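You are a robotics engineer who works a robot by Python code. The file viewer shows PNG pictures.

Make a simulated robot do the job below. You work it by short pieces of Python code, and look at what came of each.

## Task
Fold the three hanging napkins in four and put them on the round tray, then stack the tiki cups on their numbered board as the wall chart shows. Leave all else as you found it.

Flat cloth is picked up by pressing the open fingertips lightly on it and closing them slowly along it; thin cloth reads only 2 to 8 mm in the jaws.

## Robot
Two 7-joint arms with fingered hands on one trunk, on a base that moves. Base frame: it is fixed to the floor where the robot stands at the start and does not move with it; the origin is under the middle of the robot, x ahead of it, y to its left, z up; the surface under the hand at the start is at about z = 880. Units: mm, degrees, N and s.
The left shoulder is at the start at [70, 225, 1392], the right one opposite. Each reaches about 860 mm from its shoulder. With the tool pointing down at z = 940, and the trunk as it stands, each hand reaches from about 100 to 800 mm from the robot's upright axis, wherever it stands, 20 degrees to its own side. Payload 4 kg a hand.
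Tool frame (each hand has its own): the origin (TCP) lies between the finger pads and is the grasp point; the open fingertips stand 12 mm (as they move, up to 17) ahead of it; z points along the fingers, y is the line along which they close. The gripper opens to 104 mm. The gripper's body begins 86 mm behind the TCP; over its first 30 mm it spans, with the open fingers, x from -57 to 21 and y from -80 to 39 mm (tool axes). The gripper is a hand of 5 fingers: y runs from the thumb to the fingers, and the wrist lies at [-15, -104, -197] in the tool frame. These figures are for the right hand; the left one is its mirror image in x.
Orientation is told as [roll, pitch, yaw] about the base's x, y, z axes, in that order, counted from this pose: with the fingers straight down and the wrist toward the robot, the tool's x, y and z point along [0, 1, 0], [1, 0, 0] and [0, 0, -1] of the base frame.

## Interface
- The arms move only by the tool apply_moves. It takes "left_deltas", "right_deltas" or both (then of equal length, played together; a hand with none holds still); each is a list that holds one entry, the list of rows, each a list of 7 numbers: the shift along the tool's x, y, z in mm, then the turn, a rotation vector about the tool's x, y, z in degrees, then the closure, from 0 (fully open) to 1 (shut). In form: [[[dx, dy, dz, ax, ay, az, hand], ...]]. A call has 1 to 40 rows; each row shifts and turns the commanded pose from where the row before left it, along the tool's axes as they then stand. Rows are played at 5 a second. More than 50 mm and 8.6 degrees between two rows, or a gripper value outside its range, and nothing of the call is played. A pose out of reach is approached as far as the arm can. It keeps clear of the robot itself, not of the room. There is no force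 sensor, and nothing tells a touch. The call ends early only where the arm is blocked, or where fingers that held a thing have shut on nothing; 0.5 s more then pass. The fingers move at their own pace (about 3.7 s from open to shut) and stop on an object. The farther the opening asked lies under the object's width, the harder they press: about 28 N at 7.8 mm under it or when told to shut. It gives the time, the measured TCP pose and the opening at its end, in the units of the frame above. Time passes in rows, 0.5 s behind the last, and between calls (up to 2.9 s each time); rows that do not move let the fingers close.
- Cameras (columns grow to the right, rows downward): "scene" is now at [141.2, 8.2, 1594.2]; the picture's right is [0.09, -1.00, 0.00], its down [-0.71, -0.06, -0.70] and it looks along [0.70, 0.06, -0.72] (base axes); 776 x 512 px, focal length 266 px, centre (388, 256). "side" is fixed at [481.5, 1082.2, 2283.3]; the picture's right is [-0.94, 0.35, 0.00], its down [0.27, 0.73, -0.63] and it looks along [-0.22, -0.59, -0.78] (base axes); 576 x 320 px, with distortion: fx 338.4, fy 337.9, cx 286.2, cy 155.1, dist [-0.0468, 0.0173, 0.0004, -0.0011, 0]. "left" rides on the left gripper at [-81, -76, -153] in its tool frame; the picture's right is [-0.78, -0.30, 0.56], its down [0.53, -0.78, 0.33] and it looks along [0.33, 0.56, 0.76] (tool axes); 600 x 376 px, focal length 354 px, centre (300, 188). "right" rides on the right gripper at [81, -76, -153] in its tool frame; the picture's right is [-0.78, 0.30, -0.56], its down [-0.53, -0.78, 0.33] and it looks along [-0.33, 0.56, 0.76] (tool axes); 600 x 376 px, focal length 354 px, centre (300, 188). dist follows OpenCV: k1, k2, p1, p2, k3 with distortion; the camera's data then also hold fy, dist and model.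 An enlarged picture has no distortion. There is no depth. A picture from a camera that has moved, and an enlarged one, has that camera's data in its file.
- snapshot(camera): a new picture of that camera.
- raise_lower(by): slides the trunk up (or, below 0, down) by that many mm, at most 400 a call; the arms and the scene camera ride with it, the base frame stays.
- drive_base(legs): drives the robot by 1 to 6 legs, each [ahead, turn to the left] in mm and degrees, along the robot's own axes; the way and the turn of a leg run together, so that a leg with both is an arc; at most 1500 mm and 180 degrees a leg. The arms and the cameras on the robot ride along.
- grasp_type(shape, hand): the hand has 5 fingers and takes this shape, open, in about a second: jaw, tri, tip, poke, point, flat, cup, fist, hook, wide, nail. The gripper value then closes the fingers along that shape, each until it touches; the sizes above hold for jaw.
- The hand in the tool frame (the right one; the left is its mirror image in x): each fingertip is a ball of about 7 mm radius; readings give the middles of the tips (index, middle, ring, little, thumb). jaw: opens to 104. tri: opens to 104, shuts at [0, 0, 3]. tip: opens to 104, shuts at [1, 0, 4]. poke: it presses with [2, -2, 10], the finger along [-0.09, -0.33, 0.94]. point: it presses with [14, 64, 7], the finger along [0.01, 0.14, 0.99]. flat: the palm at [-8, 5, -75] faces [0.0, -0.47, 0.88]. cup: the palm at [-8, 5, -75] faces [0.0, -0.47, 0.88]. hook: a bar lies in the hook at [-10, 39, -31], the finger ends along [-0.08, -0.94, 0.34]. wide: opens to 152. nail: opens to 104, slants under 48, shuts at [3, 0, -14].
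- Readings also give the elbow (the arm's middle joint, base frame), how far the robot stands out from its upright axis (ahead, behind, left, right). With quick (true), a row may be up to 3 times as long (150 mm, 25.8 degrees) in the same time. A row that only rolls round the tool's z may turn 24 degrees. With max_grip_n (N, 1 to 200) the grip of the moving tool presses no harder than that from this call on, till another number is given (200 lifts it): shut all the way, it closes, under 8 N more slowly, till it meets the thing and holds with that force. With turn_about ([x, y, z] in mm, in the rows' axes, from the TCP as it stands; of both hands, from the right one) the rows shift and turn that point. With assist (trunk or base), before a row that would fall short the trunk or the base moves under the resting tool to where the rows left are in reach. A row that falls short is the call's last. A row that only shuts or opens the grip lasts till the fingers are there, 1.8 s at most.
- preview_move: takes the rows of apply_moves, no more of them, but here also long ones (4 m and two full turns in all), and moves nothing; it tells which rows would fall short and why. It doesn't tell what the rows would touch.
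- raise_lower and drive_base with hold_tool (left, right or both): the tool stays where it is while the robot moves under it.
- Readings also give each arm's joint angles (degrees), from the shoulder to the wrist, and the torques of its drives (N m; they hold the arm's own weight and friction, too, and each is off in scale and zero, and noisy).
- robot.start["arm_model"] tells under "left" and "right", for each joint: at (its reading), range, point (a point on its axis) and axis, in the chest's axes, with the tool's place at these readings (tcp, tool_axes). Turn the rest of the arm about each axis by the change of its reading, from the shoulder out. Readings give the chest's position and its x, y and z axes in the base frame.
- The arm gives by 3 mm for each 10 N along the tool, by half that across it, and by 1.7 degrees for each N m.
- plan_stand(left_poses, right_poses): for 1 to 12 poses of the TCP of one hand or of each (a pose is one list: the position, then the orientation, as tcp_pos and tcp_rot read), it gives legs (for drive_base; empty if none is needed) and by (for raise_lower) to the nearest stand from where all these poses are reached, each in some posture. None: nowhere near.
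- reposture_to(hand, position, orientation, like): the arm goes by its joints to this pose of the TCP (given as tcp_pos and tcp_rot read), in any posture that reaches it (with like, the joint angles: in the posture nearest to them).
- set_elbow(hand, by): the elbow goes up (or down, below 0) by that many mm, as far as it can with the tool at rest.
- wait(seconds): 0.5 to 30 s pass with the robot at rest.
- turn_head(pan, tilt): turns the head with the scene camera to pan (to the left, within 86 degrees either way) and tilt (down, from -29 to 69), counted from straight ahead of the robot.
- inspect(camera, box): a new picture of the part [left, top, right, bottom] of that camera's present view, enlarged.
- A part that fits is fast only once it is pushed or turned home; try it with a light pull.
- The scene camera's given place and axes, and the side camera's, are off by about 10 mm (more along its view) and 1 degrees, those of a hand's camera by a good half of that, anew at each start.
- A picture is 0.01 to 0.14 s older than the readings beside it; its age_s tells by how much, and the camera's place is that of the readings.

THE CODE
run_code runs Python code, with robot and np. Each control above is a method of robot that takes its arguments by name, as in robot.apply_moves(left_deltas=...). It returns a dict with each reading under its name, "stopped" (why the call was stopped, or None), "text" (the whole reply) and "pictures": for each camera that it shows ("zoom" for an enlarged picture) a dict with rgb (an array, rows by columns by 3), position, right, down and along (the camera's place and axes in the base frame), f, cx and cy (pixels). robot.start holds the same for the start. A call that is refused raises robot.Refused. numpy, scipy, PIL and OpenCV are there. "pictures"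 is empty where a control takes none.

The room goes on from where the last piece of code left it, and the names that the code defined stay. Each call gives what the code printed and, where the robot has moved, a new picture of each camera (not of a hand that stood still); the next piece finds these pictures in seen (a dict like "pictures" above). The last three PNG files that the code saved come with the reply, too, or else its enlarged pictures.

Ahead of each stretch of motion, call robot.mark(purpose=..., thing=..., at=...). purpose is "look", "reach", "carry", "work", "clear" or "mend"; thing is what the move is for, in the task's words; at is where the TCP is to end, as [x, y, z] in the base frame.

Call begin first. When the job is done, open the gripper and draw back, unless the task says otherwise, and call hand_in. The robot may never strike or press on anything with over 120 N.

Request:
begin()

```text
The code runs in /workdir/runs/start0.
clock: 0.0
left_tcp_pos: [409.7, 239.3, 1299.3]
left_tcp_rot: [-0.1, 0.0, 0.0]
left_grip_width: 103.5
left_shape: jaw
left_fingertips: [[-6.0, 57.2, 3.5], [11.2, 59.0, 3.8], [27.5, 60.0, -0.1], [43.4, 57.4, -18.5], [0.4, -59.1, 2.2]]
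left_joint angles: [87.3, 69.9, -60.7, 139.6, 75.3, -94.1, 65.8]
left_joint torques: [9.47, 0.57, 5.03, -1.28, -0.51, 0.35, -0.01]
left_elbow: [200.0, 529.0, 1396.0]
right_tcp_pos: [539.4, -217.0, 1277.7]
right_tcp_rot: [0.0, 0.0, 0.0]
right_grip_width: 103.7
right_shape: jaw
right_fingertips: [[6.0, 57.6, 2.6], [-10.4, 59.1, 4.3], [-27.4, 58.5, -0.6], [-43.0, 56.4, -19.3], [-0.5, -58.7, 1.6]]
right_joint angles: [71.5, 49.5, -50.8, 115.9, -122.7, 96.8, -127.8]
right_joint torques: [12.76, 1.85, 7.21, 0.77, -0.52, -0.38, 0.12]
right_elbow: [288.0, -466.0, 1332.0]
trunk travel left (down, up): [-887.0, 53.0]
robot x, y, heading: [-1.6, -2.8, -0.1]
stands out: [620.0, 270.0, 600.0, 540.0]
chest position: [0.2, 0.0, 1392.0]
chest axes: [[1.0, 0.0, -0.0002], [0.0, 1.0, 0.0], [0.0002, 0.0, 1.0]]
head pan, tilt: [5.1, 45.7]
at 0 s; pictures: scene, right, left, side
```

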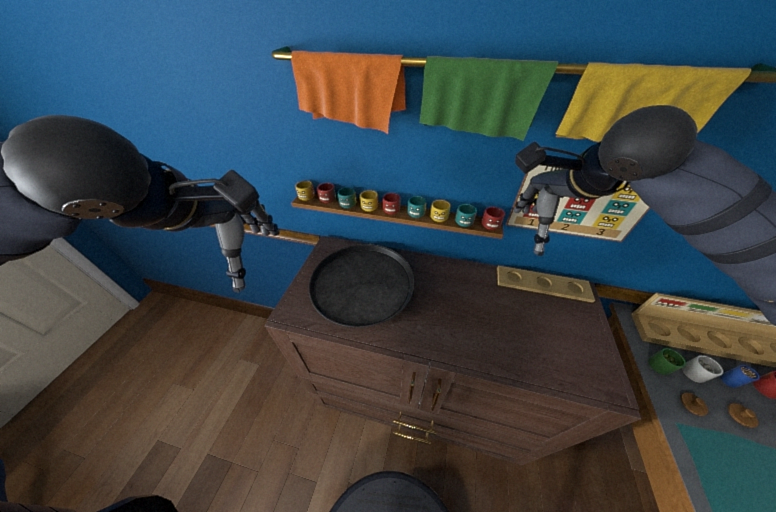

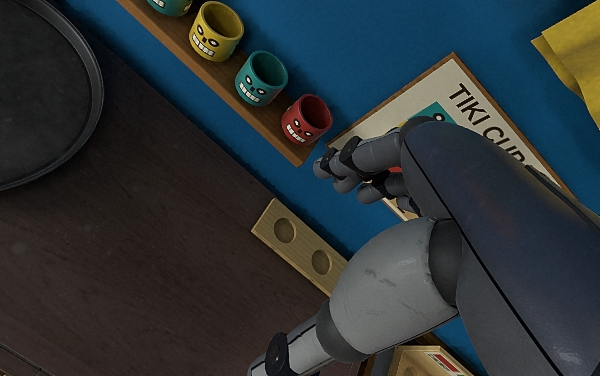

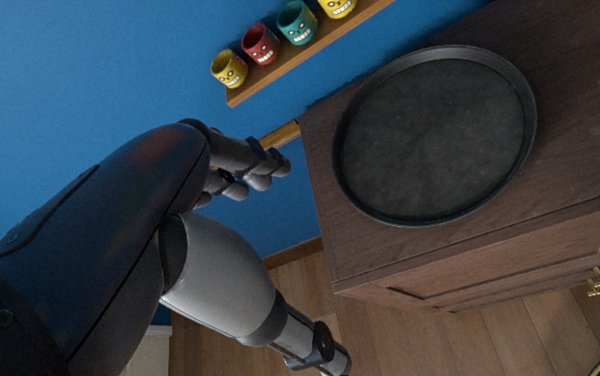

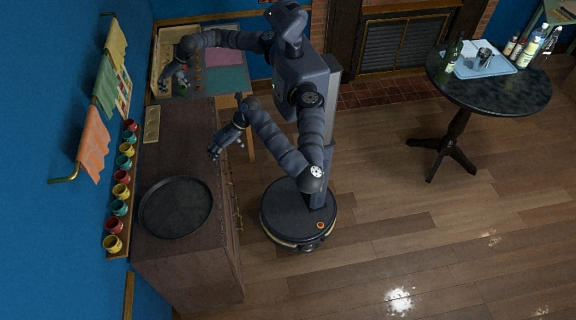

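```python
import numpy as np, cv2, json
from PIL import Image
print(robot.start.keys())
print(robot.start['text'])
print(json.dumps(robot.start['arm_model'],default=lambda o:np.array(o).tolist()))
for k,v in robot.start['pictures'].items():
    print(k,{a:(b if a!='rgb' else b.shape) for a,b in v.items()})
def zoom(cam,box,name):
    r=robot.inspect(camera=cam,box=box)
    p=r['pictures']['zoom']
    Image.fromarray(p['rgb']).save(name)
    return p
z1=zoom('scene',[490,140,670,260],'z1.png')
z2=zoom('scene',[280,150,520,270],'z2.png')
z3=zoom('scene',[260,20,776,180],'z3.png')
print({a:(b if a!='rgb' else b.shape) for a,b in z1.items()})
```

```text
dict_keys(['stopped', 'text', 'clock', 'left_tcp_pos', 'left_tcp_rot', 'left_grip_width', 'left_shape', 'left_fingertips', 'left_joint angles', 'left_joint torques', 'left_elbow', 'right_tcp_pos', 'right_tcp_rot', 'right_grip_width', 'right_shape', 'right_fingertips', 'right_joint angles', 'right_joint torques', 'right_elbow', 'trunk travel left (down, up)', 'robot x, y, heading', 'stands out', 'chest position', 'chest axes', 'head pan, tilt', 'pictures', 'arm_model'])
clock: 0.0
left_tcp_pos: [409.7, 239.3, 1299.3]
left_tcp_rot: [-0.1, 0.0, 0.0]
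left_grip_width: 103.5
left_shape: jaw
left_fingertips: [[-6.0, 57.2, 3.5], [11.2, 59.0, 3.8], [27.5, 60.0, -0.1], [43.4, 57.4, -18.5], [0.4, -59.1, 2.2]]
left_joint angles: [87.3, 69.9, -60.7, 139.6, 75.3, -94.1, 65.8]
left_joint torques: [9.47, 0.57, 5.03, -1.28, -0.51, 0.35, -0.01]
left_elbow: [200.0, 529.0, 1396.0]
right_tcp_pos: [539.4, -217.0, 1277.7]
right_tcp_rot: [0.0, 0.0, 0.0]
right_grip_width: 103.7
right_shape: jaw
right_fingertips: [[6.0, 57.6, 2.6], [-10.4, 59.1, 4.3], [-27.4, 58.5, -0.6], [-43.0, 56.4, -19.3], [-0.5, -58.7, 1.6]]
right_joint angles: [71.5, 49.5, -50.8, 115.9, -122.7, 96.8, -127.8]
right_joint torques: [12.76, 1.85, 7.21, 0.77, -0.52, -0.38, 0.12]
right_elbow: [288.0, -466.0, 1332.0]
trunk travel left (down, up): [-887.0, 53.0]
robot x, y, heading: [-1.6, -2.8, -0.1]
stands out: [620.0, 270.0, 600.0, 540.0]
chest position: [0.2, 0.0, 1392.0]
chest axes: [[1.0, 0.0, -0.0002], [0.0, 1.0, 0.0], [0.0002, 0.0, 1.0]]
head pan, tilt: [5.1, 45.7]
{"left": {"at": [87.3, 69.88, -60.67, 139.63, 75.3, -94.15, 65.84], "range": [[-66.0, 170.0], [-23.0, 147.0], [-147.0, 147.0], [2.0, 144.0], [-164.0, 164.0], [-115.0, 115.0], [-172.0, 172.0]], "point": [[69.8, 155.0, 0.1], [69.8, 225.0, 0.1], [103.8, 317.9, -1.5], [200.0, 528.8, 3.8], [245.3, 446.2, 40.6], [304.9, 254.4, 104.8], [338.0, 254.4, 60.8]], "axis": [[0.0, -1.0, 0.0], [0.047, 0.0, 0.9989], [-0.3436, -0.939, 0.0161], [0.4185, -0.1685, -0.8924], [-0.2827, 0.9097, -0.3043], [-0.7287, -0.41, -0.5486], [-0.6017, 0.0008, 0.7987]], "slides": [false, false, false, false, false, false, false], "tcp": [409.3, 239.2, -92.5], "tool_axes": [[-0.0001, 1.0, -0.001], [1.0, 0.0001, -0.0001], [-0.0001, -0.001, -1.0]]}, "right": {"at": [71.51, 49.53, -50.83, 115.85, -122.75, 96.77, -127.76], "range": [[-66.0, 170.0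], [-23.0, 147.0], [-147.0, 147.0], [2.0, 144.0], [-164.0, 164.0], [-115.0, 115.0], [-172.0, 172.0]], "point": [[69.8, -155.0, 0.1], [69.8, -225.0, 0.1], [130.7, -300.3, -20.3], [288.1, -466.0, -59.6], [347.0, -397.5, -14.0], [434.5, -232.1, 83.1], [467.6, -232.1, 39.2]], "axis": [[0.0, -1.0, 0.0], [-0.3169, 0.0, -0.9484], [0.6156, -0.7607, -0.2057], [-0.21, -0.41, 0.8876], [0.4151, 0.7846, 0.4606], [-0.6309, 0.613, -0.4756], [0.602, 0.0001, -0.7985]], "slides": [false, false, false, false, false, false, false], "tcp": [539.0, -217.0, -114.1], "tool_axes": [[0.0005, 1.0, 0.0005], [1.0, -0.0005, 0.0003], [0.0003, 0.0005, -1.0]]}}
scene {'position': array([ 141.2,    8.2, 1594.2]), 'right': array([ 0.0891, -0.996 ,  0.    ]), 'down': array([-0.7131, -0.0638, -0.6981]), 'along': array([ 0.6953,  0.0622, -0.716 ]), 'f': 266.3, 'cx': 388.0, 'cy': 256.0, 'age_s': 0.034, 'rgb': (512, 776, 3)}
right {'position': array([ 462.6, -136. , 1431.2]), 'right': array([ 0.2952, -0.7762,  0.5571]), 'down': array([-0.7762, -0.5348, -0.3338]), 'along': array([ 0.557 , -0.3339, -0.7604]), 'f': 353.8, 'cx': 300.0, 'cy': 188.0, 'age_s': 0.027, 'rgb': (376, 600, 3)}
left {'position': array([ 333.3,  158. , 1451.9]), 'right': array([-0.2949, -0.7771, -0.556 ]), 'down': array([-0.7768,  0.5338, -0.3342]), 'along': array([ 0.5564,  0.3333, -0.761 ]), 'f': 353.8, 'cx': 300.0, 'cy': 188.0, 'age_s': 0.026, 'rgb': (376, 600, 3)}
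side {'position': array([ 481.5, 1082.2, 2283.3]), 'right': array([-0.9384,  0.3455,  0.    ]), 'down': array([ 0.2691,  0.731 , -0.6271]), 'along': array([-0.2167, -0.5885, -0.7789]), 'f': 338.4, 'cx': 286.2, 'cy': 155.1, 'fy': 337.9, 'dist': array([-0.0468,  0.0173,  0.0004, -0.0011,  0.    ]), 'model': 'radial', 'age_s': 0.019, 'rgb': (320, 576, 3)}
{'position': array([ 141.2,    8.2, 1594.2]), 'right': array([ 0.0891, -0.996 ,  0.    ]), 'down': array([-0.7131, -0.0638, -0.6981]), 'along': array([ 0.6953,  0.0622, -0.716 ]), 'f': 1136.2, 'cx': -431.2, 'cy': 494.9, 'age_s': 0.034, 'rgb': (512, 776, 3)}
at 0 s; pictures: z1.png, z2.png, z3.png
```

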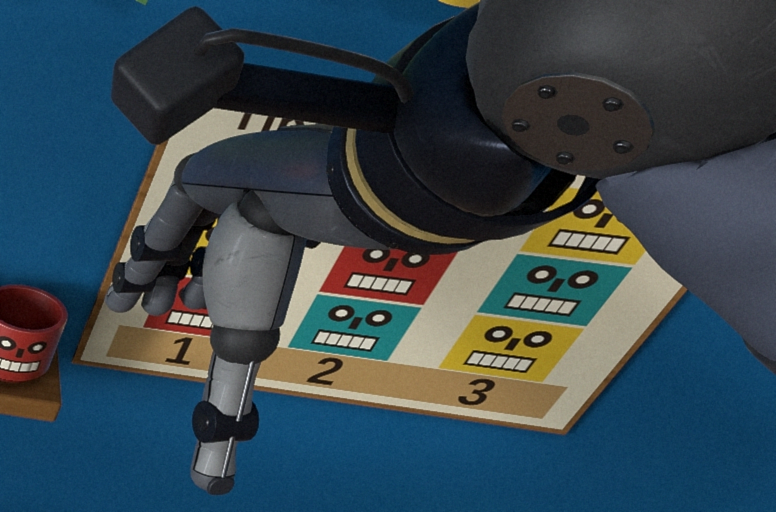

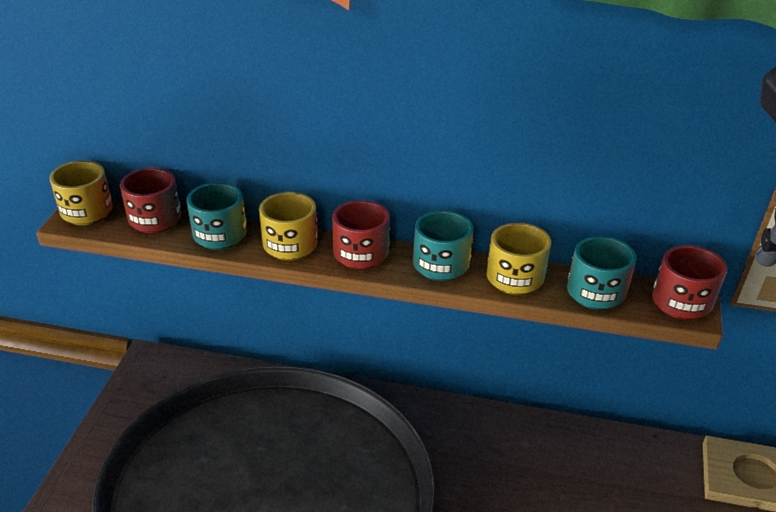

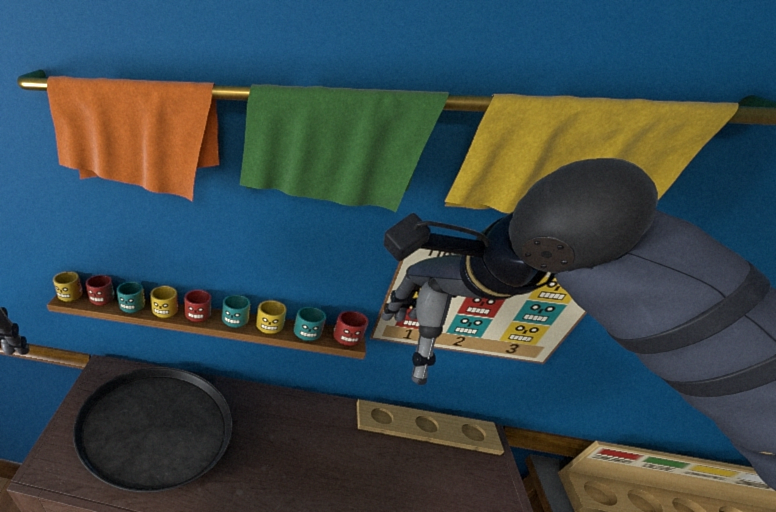

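```python
z4=zoom('side',[40,0,200,190],'z1.png')
z5=zoom('side',[80,90,260,280],'z2.png')
z6=zoom('scene',[480,240,610,330],'z3.png')
```

```text
at 0 s; pictures: z1.png, z2.png, z3.png
```

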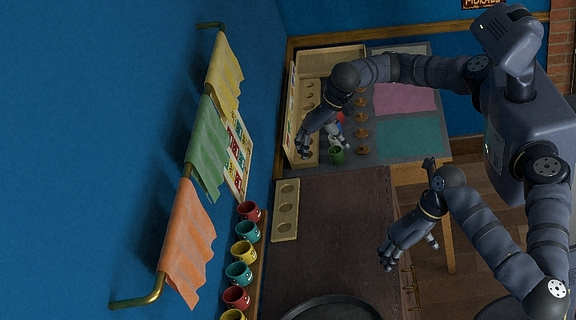

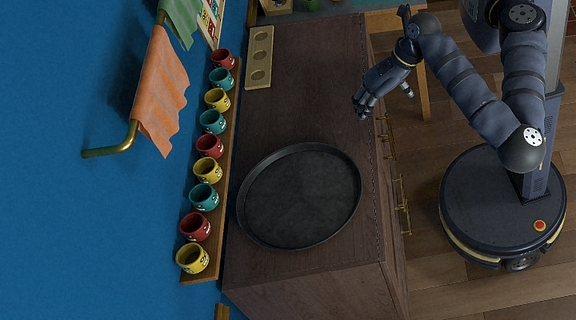

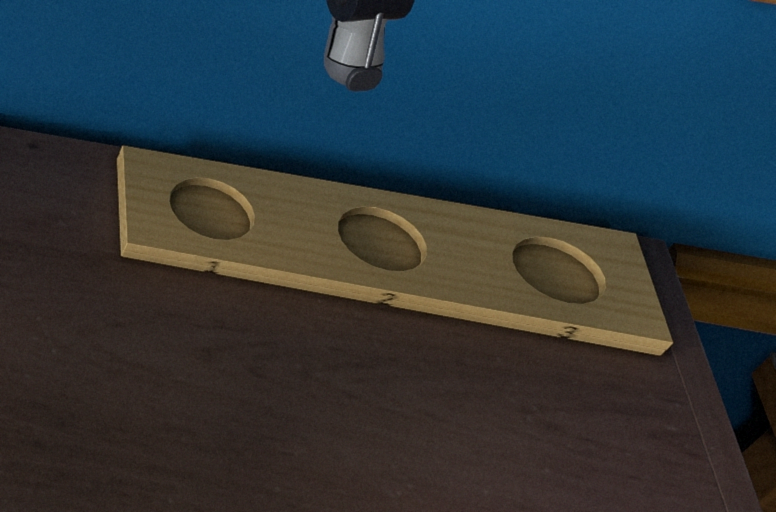

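```python
from scipy.spatial.transform import Rotation as Rot
from scipy.optimize import least_squares
def ray(p,u,v):
    if 'dist' in p and p.get('dist') is not None and np.any(p['dist']):
        K=np.array([[p['f'],0,p['cx']],[0,p.get('fy',p['f']),p['cy']],[0,0,1]])
        x,y=cv2.undistortPoints(np.array([[[u,v]]],float),K,np.array(p['dist'])).ravel()
    else:
        x=(u-p['cx'])/p['f'];y=(v-p['cy'])/p.get('fy',p['f'])
    d=x*np.array(p['right'])+y*np.array(p['down'])+np.array(p['along'])
    return np.array(p['position'],float),d/np.linalg.norm(d)
def hit(p,u,v,val,ax=2):
    o,d=ray(p,u,v);return o+d*(val-o[ax])/d[ax]
def proj(p,X):
    X=np.atleast_2d(np.array(X,float))-p['position']
    x=X@p['right'];y=X@p['down'];z=X@p['along']
    x=x/z;y=y/z
    if 'dist' in p and p.get('dist') is not None:
        k1,k2,p1,p2,k3=p['dist'];r2=x*x+y*y;s=1+k1*r2+k2*r2**2+k3*r2**3
        x,y=x*s+2*p1*x*y+p2*(r2+2*x*x),y*s+p1*(r2+2*y*y)+2*p2*x*y
    return np.stack([x*p['f']+p['cx'],y*p.get('fy',p['f'])+p['cy']],1).squeeze()
def tri(*obs):
    A=np.zeros((3,3));b=np.zeros(3);rs=[]
    for p,u,v in obs:
        o,d=ray(p,u,v);M=np.eye(3)-np.outer(d,d);A+=M;b+=M@o;rs.append((o,M))
    X=np.linalg.solve(A,b)
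    return X.round(1),[round(float(np.linalg.norm(M@(X-o))),1) for o,M in rs]
np.set_printoptions(suppress=True,precision=1,linewidth=160)
S0=robot.start['pictures']
a1=zoom('side',[40,105,148,215],'z1.png')
a2=zoom('side',[70,5,160,115],'z2.png')
a3=zoom('scene',[265,35,425,145],'z3.png')
for uv in [(266,322),(320,236),(641,418),(592,287)]:
    print(hit(S0['scene'],*uv,880))
```

```text
[525. 412. 880.]
[922.7 354.  880. ]
[ 357.9 -569.6  880. ]
[ 750.8 -626.2  880. ]
at 0 s; pictures: z1.png, z2.png, z3.png
```

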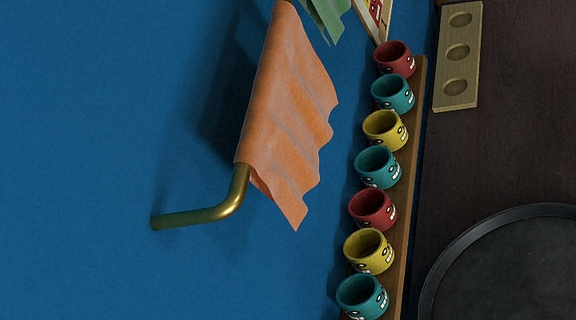

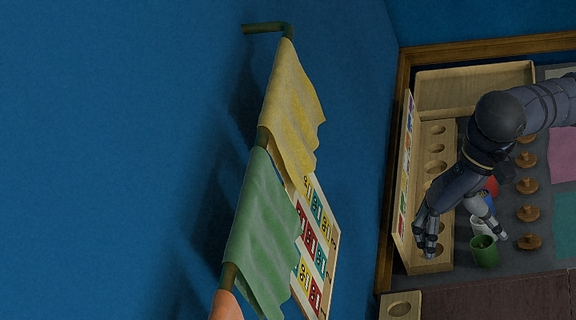

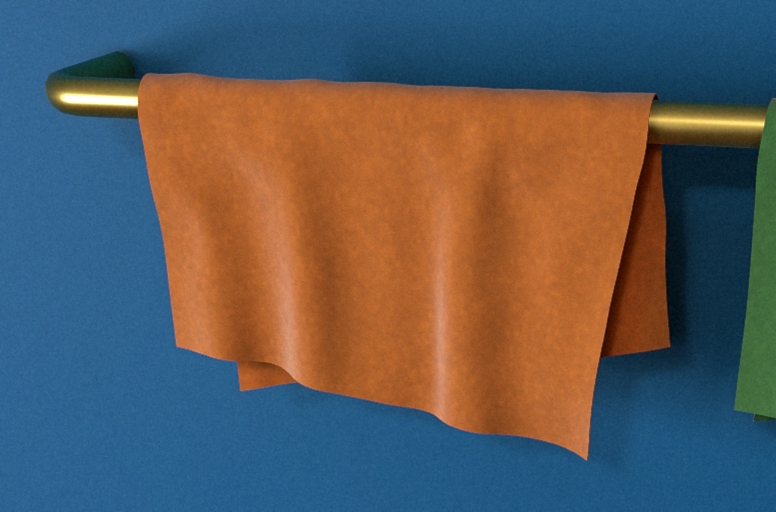

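```python
print('orange BL',tri((a1,297,231),(a3,176,346)))
print('orange BR',tri((a1,338,104),(a3,588,460)))
print('orange top L',tri((a1,240,163),(a3,140,85)))
print('rail bend',tri((a1,232,208),(a3,62,93)))
print('rail wall',tri((a1,155,221),(a3,122,66)))
print('table FL',tri((S0['scene'],266,322),(S0['left'],334,292)))
print('table BL',tri((S0['scene'],320,236),(S0['left'],297,118)))
a4=zoom('scene',[410,40,570,150],'z1.png')
a5=zoom('scene',[545,40,776,190],'z2.png')
a6=zoom('side',[110,160,260,320],'z3.png')
```

```text
orange BL (array([ 851.7,  295.8, 1371.8]), [0.1, 0.1])
orange BR (array([ 814.7,   68.7, 1333.3]), [0.3, 0.3])
orange top L (array([ 858.5,  286.5, 1486.4]), [2.4, 2.4])
rail bend (array([ 870.8,  334. , 1478.3]), [0.7, 0.7])
rail wall (array([ 941.3,  327.8, 1480.3]), [0.6, 0.6])
table FL (array([520.3, 411.9, 886.6]), [3.6, 3.6])
table BL (array([909.7, 347.9, 892.8]), [0.7, 0.7])
at 0 s; pictures: z1.png, z2.png, z3.png
```

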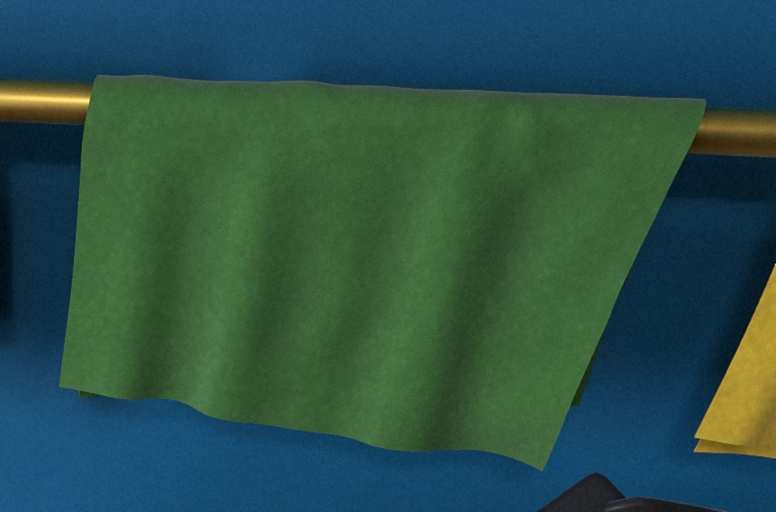

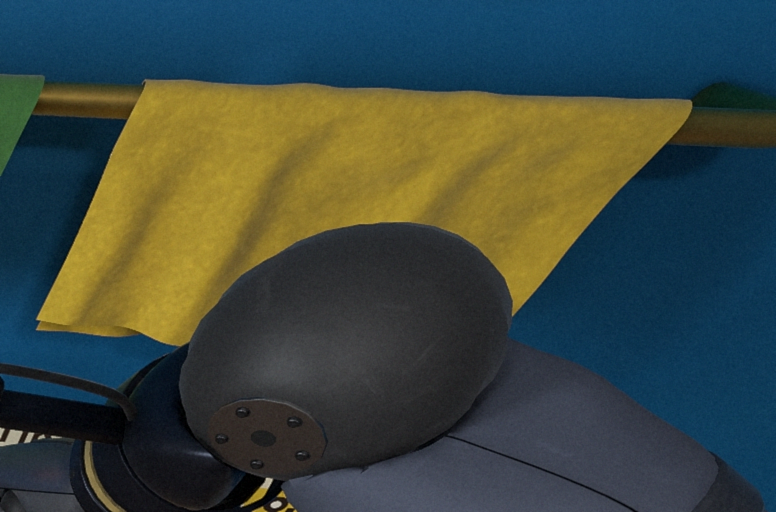

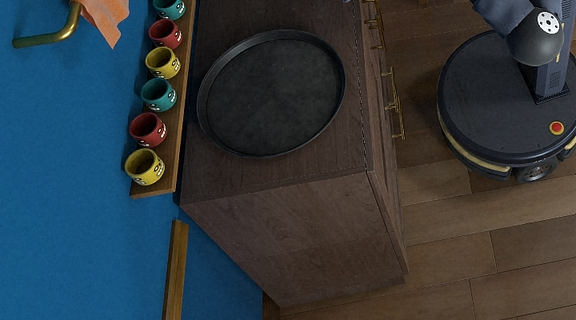

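```python
b1=zoom('right',[500,0,600,130],'z1.png')
b2=zoom('side',[60,135,130,190],'z2.png')
b3=zoom('side',[75,60,150,120],'z3.png')
th=np.radians(-9.6)
U=np.array([np.cos(th),np.sin(th),0]);V=np.array([-np.sin(th),np.cos(th),0]);Z=np.array([0,0,1.])
RW=np.stack([U,V,Z],1)
def toW(X): return np.array(X)@RW
def toB(X): return np.array(X)@RW.T
def hitW(p,u,v,val,ax):
    o,d=ray(p,u,v);o=toW(o);d=toW(d);return o+d*(val-o[ax])/d[ax]
for n,p,pts in [('or',a3,[(140,90),(655,105),(176,346),(588,460),(241,390),(670,347)]),('gr',a4,[(93,88),(700,112),(60,386),(543,470),(81,397),(580,403)]),('ye',a5,[(143,86),(690,110),(38,321),(36,330)])]:
    for i,q in enumerate(pts):
        print(n,q,hitW(p,*q,[800,800,790,790,812,812][i],0))
print(hitW(a3,700,105,800,0),hitW(a3,700,146,800,0),hitW(a4,30,81,800,0),hitW(a4,30,123,800,0),hitW(a5,740,108,800,0),hitW(a5,740,146,800,0))
```

```text
or (140, 90) [ 800.   428.9 1482.2]
or (655, 105) [ 800.   174.8 1486.6]
or (176, 346) [ 790.   433.5 1371.8]
or (588, 460) [ 790.   202.9 1334.3]
or (241, 390) [ 812.   411.8 1344.2]
or (670, 347) [ 812.   165.7 1385.5]
gr (93, 88) [ 800.   124.4 1486.4]
gr (700, 112) [ 800.  -119.9 1488.7]
gr (60, 386) [ 790.   126.9 1366.5]
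gr (543, 470) [ 790.  -107.6 1349.2]
gr (81, 397) [ 812.   118.7 1354.4]
gr (580, 403) [ 812.  -117.9 1373. ]
ye (143, 86) [ 800.  -170.7 1490.4]
ye (690, 110) [ 800.  -415.4 1491.6]
ye (38, 321) [ 790.  -167.  1369.4]
ye (36, 330) [ 790.  -168.1 1363.9]
[ 800.   154.6 1487.4] [ 800.   153.6 1472.6] [ 800.   152.4 1487.8] [ 800.   151.4 1472.5] [ 800.  -434.2 1493.4] [ 800.  -446.8 1478.2]
at 0 s; pictures: z1.png, z2.png, z3.png
```

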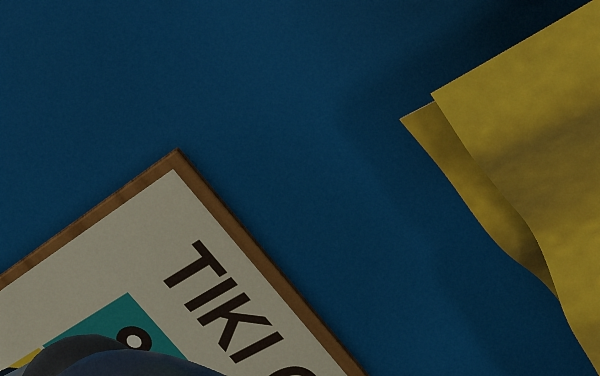

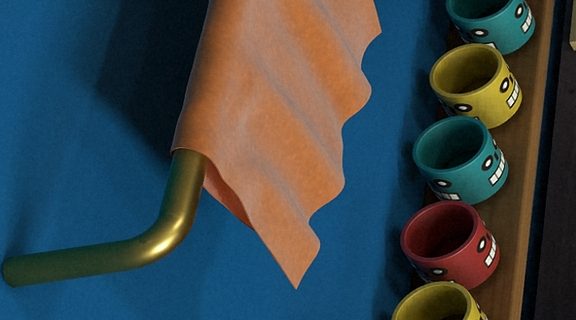

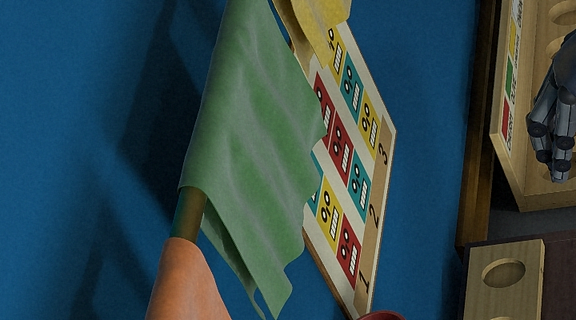

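```python
c1=zoom('scene',[330,350,500,512],'z1.png')
c2=zoom('side',[200,150,310,260],'z2.png')
c3=zoom('scene',[290,230,440,335],'z3.png')
```

```text
at 0 s; pictures: z1.png, z2.png, z3.png
```

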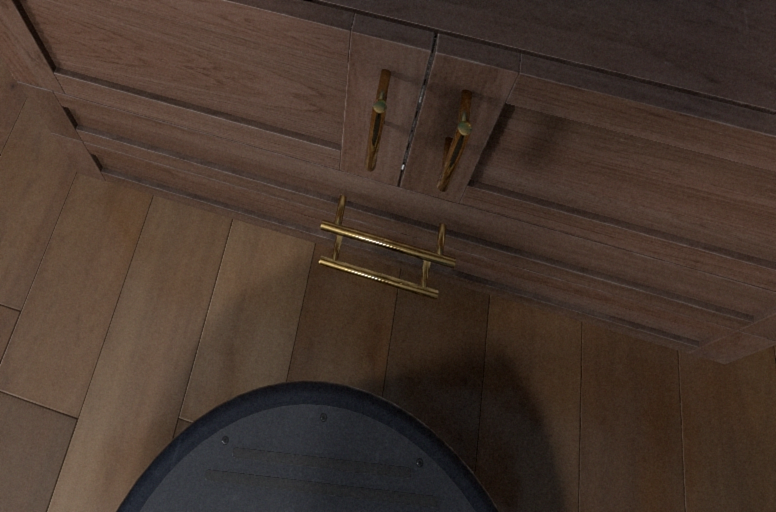

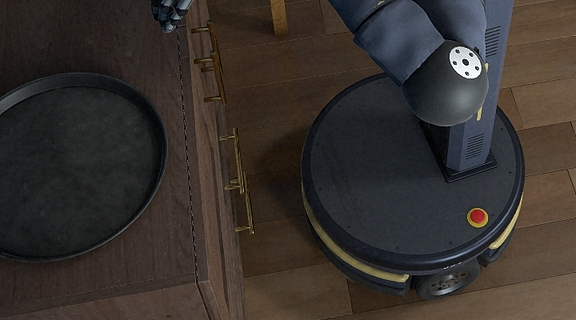

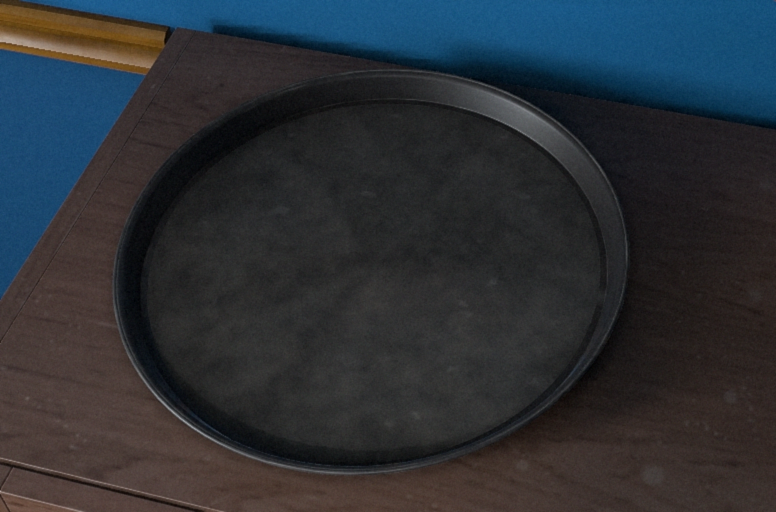

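```python
for n,o in [('upper drawer handle L',((c1,322,226),(c2,240,193))),('lower L',((c1,320,261),(c2,252,232))),('door handle L top',((c1,380,106),(c2,222,100)))]:
    X,e=tri(*o);print(n,toW(X),e)
def circ(P):
    P=np.array(P)[:,:2];A=np.c_[2*P,np.ones(len(P))];s=np.linalg.lstsq(A,(P**2).sum(1),rcond=None)[0]
    r=np.sqrt(s[2]+s[0]**2+s[1]**2);return s[:2],r,np.linalg.norm(P-s[:2],axis=1)-r
print('rim',circ([hitW(c3,*q,905,2) for q in [(114,290),(400,69),(629,255),(350,473),(190,425),(550,405),(200,130),(550,115)]]))
print('floor',circ([hitW(c3,*q,885,2) for q in [(143,290),(390,100),(606,260),(220,145),(540,145),(560,375)]]))
AM=robot.start['arm_model']
R0=np.array([[0,1,0],[1,0,0],[0,0,-1.]]).T
def rpy2R(r): return Rot.from_euler('xyz',r,degrees=True).as_matrix()@R0
def R2rpy(R): return Rot.from_matrix(R@R0.T).as_euler('xyz',degrees=True)
def fk(h,q):
    m=AM[h];R=np.eye(3);t=np.zeros(3);pts=[]
    for i in range(7):
        a=np.array(m['axis'][i]);p=np.array(m['point'][i]);pts.append(R@p+t)
        Ri=Rot.from_rotvec(a/np.linalg.norm(a)*np.radians(q[i]-m['at'][i])).as_matrix()
        t=t+R@(p-Ri@p);R=R@Ri
    return R@np.array(m['tcp'])+t,R@np.array(m['tool_axes']).T,pts
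def ik(h,p,R,q0,w=0.02):
    rg=np.array(AM[h]['range']);q0=np.clip(q0,rg[:,0]+3.1,rg[:,1]-3.1)
    def f(q):
        P,Rr,_=fk(h,q)
        return np.r_[P-p,Rot.from_matrix(Rr@R.T).as_rotvec()*200,w*(q-q0)]
    s=least_squares(f,q0,bounds=(rg[:,0]+3,rg[:,1]-3))
    return s.x,np.linalg.norm(s.fun[:6])
def rW(pitch=0,yaw=0,roll=0):
    # orientation in the wall frame: pitch/roll about the hand's own heading, then yaw
    return Rot.from_euler('xyz',[roll,pitch,yaw],degrees=True).as_matrix()@R0
for ub in [60,100]:
  ch=np.array([ub,0,1440])
  for h,vs in [('left',[405,100,-195]),('right',[200,-100,-390])]:
    for v in vs:
      for pt in [0,-20,-40]:
        q,e=ik(h,np.array([800,v,1480])-ch,rW(pt),np.array(AM[h]['at']))
        print(ub,h,v,pt,round(e,1),q.round(0))
```

```text
upper drawer handle L [401.4  76.2 381.1] [0.8, 0.8]
lower L [397.1  76.3 193.1] [3.7, 3.7]
door handle L top [420.   42.  713.5] [25.7, 25.7]
rim (array([658.8, 257.5]), np.float64(173.61024247494768), array([-0.1, -0.1, -0. ,  0.1,  0.7, -0.8, -0.4,  0.7]))
floor (array([661.9, 260. ]), np.float64(159.3502715542677), array([-1.9, -3.6,  1.8,  4. ,  0.1, -0.6]))
60 left 405 0 1.8 [111.  21. -66.   9.  70. -78. -14.]
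60 left 405 -20 0.0 [ 97.  47. -63.  60.  67. -64.  11.]
60 left 405 -40 0.0 [ 87.  58. -63.  79.  54. -42.  27.]
60 left 100 0 0.1 [107.   6. -72.  34.  66. -83.  27.]
60 left 100 -20 0.0 [102.  21. -74.  69.  51. -74.  48.]
60 left 100 -40 0.0 [ 95.  28. -75.  87.  26. -67.  64.]
60 left -195 0 69.8 [111. -20. -90.  25.  77. -65.  49.]
60 left -195 -20 35.3 [109. -20. -90.  32.  57. -61.  60.]
60 left -195 -40 10.6 [105. -20. -90.  40.  31. -62.  76.]
60 right 200 0 72.1 [ 111.  -20.  -90.   26. -103.   65. -130.]
60 right 200 -20 37.9 [ 109.  -20.  -90.   33. -123.   61. -119.]
60 right 200 -40 13.6 [ 104.  -20.  -90.   41. -150.   62. -104.]
60 right -100 0 0.1 [ 104.    4.  -58.   34. -128.   87. -155.]
60 right -100 -20 0.0 [  94.   17.  -59.   69. -139.   80. -138.]
60 right -100 -40 0.0 [  85.   24.  -60.   87. -160.   71. -125.]
60 right -390 0 23.3 [ 115.   36.  -97.   43.  -90.   70. -169.]
60 right -390 -20 0.0 [  91.   44.  -51.   62. -121.   69. -169.]
60 right -390 -40 0.0 [  76.   53.  -45.   81. -132.   49. -157.]
100 left 405 0 0.1 [105.  38. -66.  44.  71. -85.   3.]
100 left 405 -20 0.0 [ 95.  54. -62.  73.  67. -67.  16.]
100 left 405 -40 0.0 [ 85.  65. -62.  90.  53. -44.  32.]
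100 left 100 0 0.0 [106.  14. -71.  55.  66. -88.  37.]
100 left 100 -20 0.0 [101.  25. -73.  81.  50. -79.  53.]
100 left 100 -40 0.0 [ 94.  31. -74.  97.  26. -73.  67.]
100 left -195 0 51.3 [113. -20. -90.  29.  79. -71.  51.]
100 left -195 -20 18.8 [112. -20. -90.  37.  59. -68.  63.]
100 left -195 -40 0.0 [105. -19. -88.  49.  29. -71.  78.]
100 right 200 0 53.6 [ 113.  -20.  -90.   29. -102.   70. -128.]
100 right 200 -20 21.5 [ 111.  -20.  -90.   38. -122.   68. -116.]
100 right 200 -40 0.2 [ 104.  -20.  -86.   47. -153.   72. -104.]
100 right -100 0 0.0 [ 100.   12.  -57.   55. -127.   94. -146.]
100 right -100 -20 0.0 [  92.   21.  -58.   81. -139.   86. -134.]
100 right -100 -40 0.0 [  84.   27.  -59.   97. -160.   77. -123.]
100 right -390 0 7.8 [ 116.   42.  -94.   51.  -90.   75. -169.]
100 right -390 -20 0.0 [  86.   49.  -45.   75. -123.   74. -165.]
100 right -390 -40 0.0 [  73.   59.  -42.   91. -132.   52. -152.]
at 0 s; pictures: none, as the robot has not moved
```

```python
LOG=[]   # every picture with its readings, for calibration
STATE={}
def keep(r):
    global last
    last=r
    for h in ('left','right'):
        if h+'_tcp_pos' in r:
            STATE[h]=dict(p=np.array(r[h+'_tcp_pos'],float),R=rpy2R(r[h+'_tcp_rot']),q=np.array(r[h+'_joint angles']),w=r[h+'_grip_width'],tips=np.array(r[h+'_fingertips']),tau=np.array(r[h+'_joint torques']))
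    if 'chest position' in r:
        STATE['chest']=(np.array(r['chest position']),np.array(r['chest axes']).T)
    return r
keep(robot.start)
for k,p in S0.items(): LOG.append((k,p))
def show(r=None):
    r=r or last
    print('t',r.get('clock'),'stopped',r.get('stopped'))
    for h in ('left','right'):
        s=STATE[h];print(h,'W',toW(s['p']),'rpyW',R2rpy(RW.T@s['R']),'w',s['w'],'q',s['q'].round(0),'tips',s['tips'][[0,1,4]].tolist())
    print('chest W',toW(STATE['chest'][0]),'hdg',np.degrees(np.arctan2(STATE['chest'][1][1,0],STATE['chest'][1][0,0])).round(2)+9.6)
robot.mark(purpose='reach',thing='green napkin',at=toB([660,-100,1400]).tolist())
r=keep(robot.drive_base(legs=[[90,-9.6]]))
print(r['text']);show()
```

```text
clock: 1.7
left_tcp_pos: [543.5, 157.2, 1296.3]
left_tcp_rot: [0.0, 0.5, -9.6]
left_grip_width: 103.7
left_shape: jaw
left_fingertips: [[-6.0, 57.2, 3.5], [11.2, 59.0, 3.8], [27.5, 60.0, -0.1], [43.4, 57.4, -18.5], [0.4, -59.1, 2.2]]
left_joint angles: [87.3, 69.6, -60.7, 139.4, 75.3, -94.2, 65.8]
left_joint torques: [10.37, 1.08, 5.31, -1.07, -0.42, 0.2, -0.07]
left_elbow: [378.0, 480.0, 1396.0]
right_tcp_pos: [594.7, -313.2, 1273.2]
right_tcp_rot: [0.1, 0.5, -9.6]
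right_grip_width: 103.7
right_shape: jaw
right_fingertips: [[6.0, 57.6, 2.6], [-10.4, 59.1, 4.3], [-27.4, 58.5, -0.6], [-43.0, 56.4, -19.3], [-0.5, -58.7, 1.6]]
right_joint angles: [71.5, 49.4, -50.9, 115.7, -122.7, 96.8, -127.8]
right_joint torques: [13.45, 1.85, 7.26, 1.29, -0.38, -0.35, 0.07]
right_elbow: [298.0, -515.0, 1332.0]
trunk travel left (down, up): [-887.0, 53.0]
robot x, y, heading: [91.7, -9.2, -9.6]
stands out: [620.0, 270.0, 600.0, 540.0]
chest position: [99.7, -9.9, 1391.9]
chest axes: [[0.986, -0.1667, -0.0072], [0.1667, 0.986, 0.0007], [0.0069, -0.0019, 1.0]]
head pan, tilt: [5.1, 45.7]
t 1.7 stopped None
left W [ 509.7  245.6 1296.3] rpyW [0.  0.5 0. ] w 103.7 q [ 87.  70. -61. 139.  75. -94.  66.] tips [[-6.0, 57.2, 3.5], [11.2, 59.0, 3.8], [0.4, -59.1, 2.2]]
right W [ 638.6 -209.6 1273.2] rpyW [0.1 0.5 0. ] w 103.7 q [  72.   49.  -51.  116. -123.   97. -128.] tips [[6.0, 57.6, 2.6], [-10.4, 59.1, 4.3], [-0.5, -58.7, 1.6]]
chest W [ 100.     6.9 1391.9] hdg 0.0
at 2 s; pictures: scene, right, left, side
```

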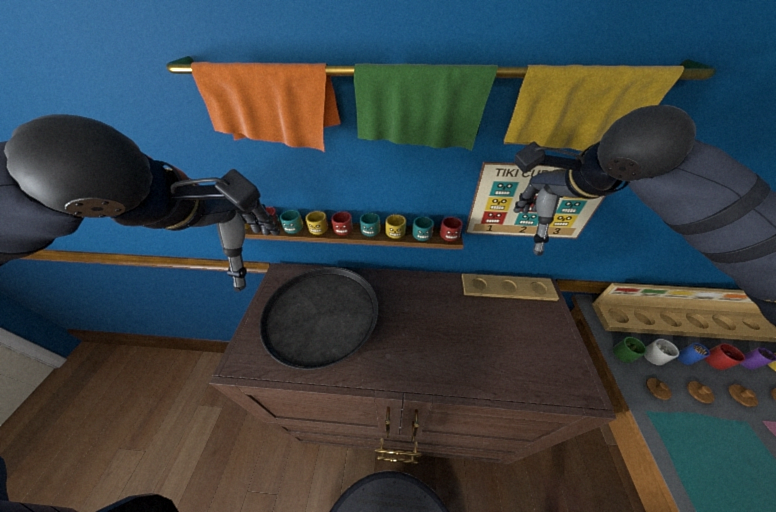

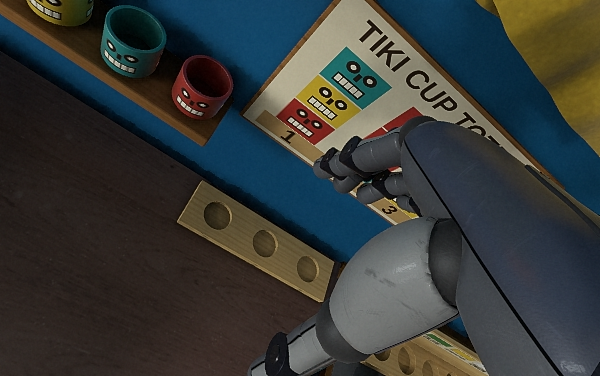

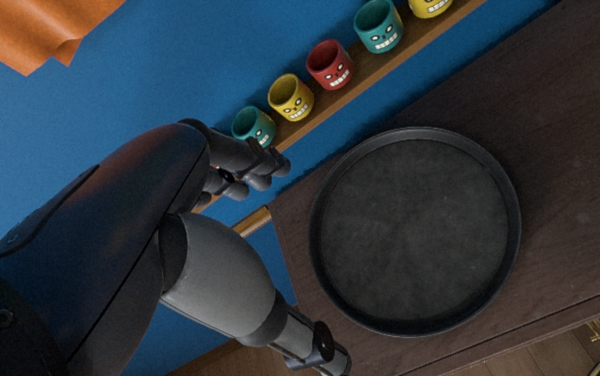

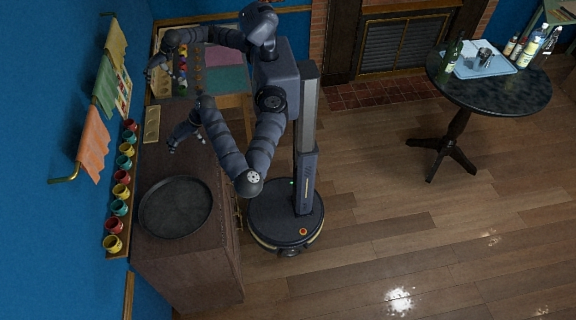

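```python
from scipy.interpolate import PchipInterpolator, CubicHermiteSpline
CMD={}
def sync(h=None):
    for k in ([h] if h else ['left','right']):
        s=STATE[k];g=CMD.get(k,{}).get('g',0.0)
        CMD[k]=dict(p=toW(s['p']),R=RW.T@s['R'],g=g)
sync()
def G(w): return float(np.clip(1-w/104.,0,1))
def plan(h,keys,mode='smooth'):
    c=CMD[h];T=[0];P=[c['p']];Rs=[c['R']];Gs=[c['g']]
    for k in keys:
        n,p,R,g=(list(k)+[None]*3)[:4]
        T.append(n);P.append(P[-1] if p is None else np.array(p,float));Rs.append(Rs[-1] if R is None else R);Gs.append(Gs[-1] if g is None else g)
    T=np.array(T,float);Rm=Rs[len(Rs)//2]
    Y=np.c_[np.array(P),[Rot.from_matrix(R@Rm.T).as_rotvec() for R in Rs]]
    t=np.arange(1,int(T[-1])+1)
    if mode=='lin':
        y=np.stack([np.interp(t,T,Y[:,i]) for i in range(6)],1)
    else:
        d=PchipInterpolator(T,Y).derivative()(T)
        d[0]=0.5*(Y[1]-Y[0])/(T[1]-T[0]);d[-1]=0.3*(Y[-1]-Y[-2])/(T[-1]-T[-2])
        y=CubicHermiteSpline(T,Y,d)(t)
    g=np.interp(t,T,Gs)
    return [(y[i,:3],Rot.from_rotvec(y[i,3:]).as_matrix()@Rm,float(g[i])) for i in range(len(t))]
def rows_of(h,poses):
    p,R=CMD[h]['p'],CMD[h]['R'];rows=[]
    for P,Rn,g in poses:
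        d=R.T@(P-p);a=Rot.from_matrix(R.T@Rn).as_rotvec(degrees=True)
        rows.append([*map(float,d),*map(float,a),g]);p,R=P,Rn
    return rows
def go(L=None,R=None,mode='smooth',preview=False,raw=False,quiet=False,**kw):
    ps={}
    if L is not None: ps['left']=L if raw else plan('left',L,mode)
    if R is not None: ps['right']=R if raw else plan('right',R,mode)
    n=max(len(v) for v in ps.values())
    for h in ps: ps[h]=ps[h]+[ps[h][-1]]*(n-len(ps[h]))
    args={h+'_deltas':[rows_of(h,ps[h])] for h in ps}
    mx={h:(round(max(np.linalg.norm(r[:3]) for r in args[h+'_deltas'][0]),1),round(max(np.linalg.norm(r[3:6]) for r in args[h+'_deltas'][0]),1)) for h in ps}
    if preview:
        print('rows',n,mx);r=robot.preview_move(**args);print(r['text']);return r
    r=keep(robot.apply_moves(**args,**kw))
    for h in ps:
        CMD[h]=dict(p=ps[h][-1][0],R=ps[h][-1][1],g=ps[h][-1][2])
        e=toW(STATE[h]['p'])-CMD[h]['p'];ea=Rot.from_matrix(RW.T@STATE[h]['R']@CMD[h]['R'].T).as_rotvec(degrees=True)
        if not quiet: print(h,'err',e,ea)
    for k,p in r['pictures'].items(): LOG.append((k,p))
    if r['stopped']: print('STOPPED',r['stopped'])
    if not quiet: show()
    return r
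def snap(cam):
    r=keep(robot.snapshot(camera=cam));p=r['pictures'][cam];LOG.append((cam,p));return p
r=robot.snapshot(camera='scene');print(r['text']);print(r['pictures']['scene']['position'],seen['scene']['position'])
go(L=[(10,[690,112,1420],rW(-35,0,-12),G(60))],R=[(10,[690,-108,1420],rW(-35,0,12),G(60))],preview=True)
d1=zoom('scene',[340,45,510,165],'z1.png')
d2=zoom('scene',[495,45,720,165],'z2.png')
```

```text
taken
[ 241.4  -25.8 1593.1] [ 241.4  -25.8 1593.1]
rows 10 {'left': (np.float64(33.3), np.float64(4.9)), 'right': (np.float64(24.1), np.float64(4.9))}
every row is in reach
left fingertips at the last pose, as now bent (base frame): [[736.0, -17.0, 1456.0], [743.0, -1.0, 1453.0], [746.0, 16.0, 1454.0], [738.0, 36.0, 1465.0], [644.0, 5.0, 1388.0]]
right fingertips at the last pose, as now bent (base frame): [[702.0, -221.0, 1457.0], [702.0, -237.0, 1454.0], [699.0, -255.0, 1454.0], [686.0, -271.0, 1465.0], [607.0, -211.0, 1389.0]]
at 2 s; pictures: scene, side, z1.png, z2.png
```

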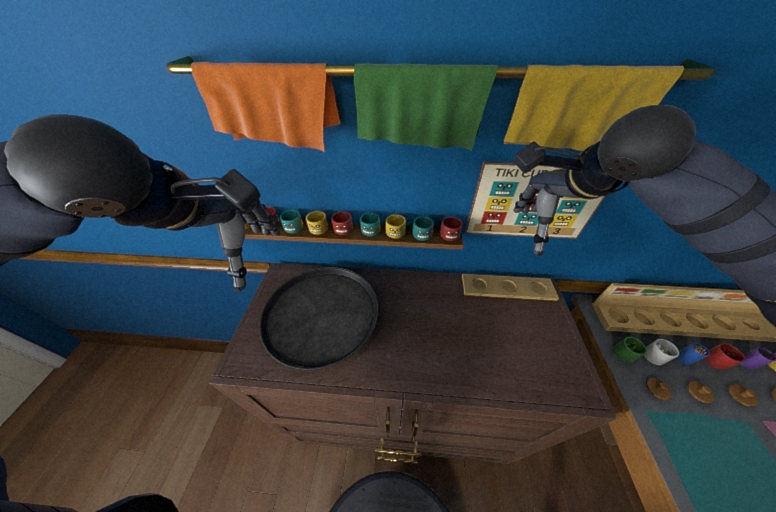

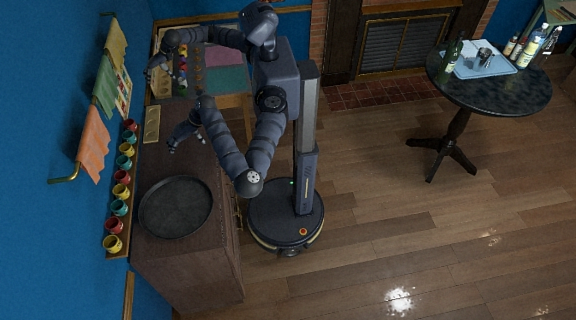

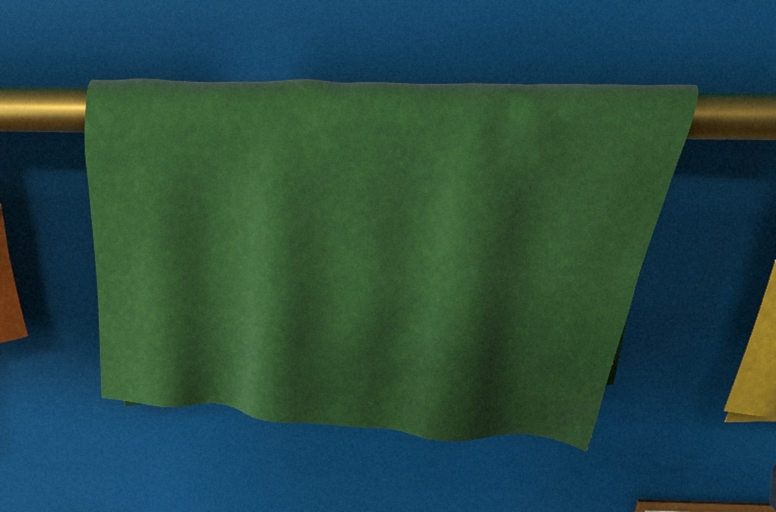

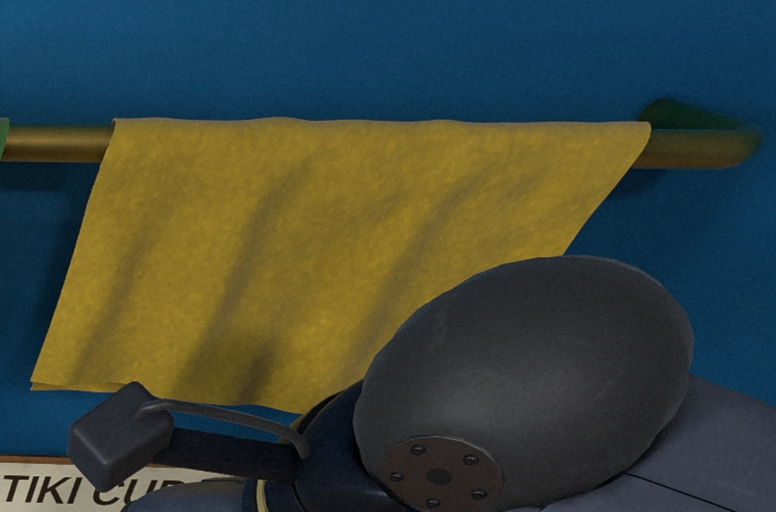

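```python
import time
SZ={'scene':(776,512),'left':(600,376),'right':(600,376),'side':(576,320)}
HI=[]
def hires(cam,k=2,tag=''):
    W,H=SZ[cam];out=None;acc=None
    tiles=[]
    for j in range(k):
        for i in range(k):
            p=robot.inspect(camera=cam,box=[W*i/k,H*j/k,W*(i+1)/k,H*(j+1)/k])['pictures']['zoom'];tiles.append(p)
    f=tiles[0]['f'];P=dict(tiles[0]);P['f']=f;P['cx']=W*k/2;P['cy']=H*k/2
    img=np.zeros((H*k,W*k,3),np.uint8)
    for p in tiles:
        s=f/p['f'];M=np.array([[s,0,P['cx']-s*p['cx']],[0,s,P['cy']-s*p['cy']]])
        w=cv2.warpAffine(p['rgb'],M,(W*k,H*k));m=cv2.warpAffine(np.full((H,W),255,np.uint8),M,(W*k,H*k))>250
        img[m]=w[m]
    P['rgb']=img;P['cam']=cam;P['tag']=tag;HI.append(P);return P
t0=time.time()
for c in ['scene','left','right']: P=hires(c,2,'s1');print(P['f'],P['cx'])
print(time.time()-t0)
Image.fromarray(HI[0]['rgb']).save('z1.png');Image.fromarray(HI[2]['rgb']).save('z2.png')
```

```text
532.6 776.0
707.5 600.0
707.5 600.0
6.527050495147705
at 2 s; pictures: z1.png, z2.png
```

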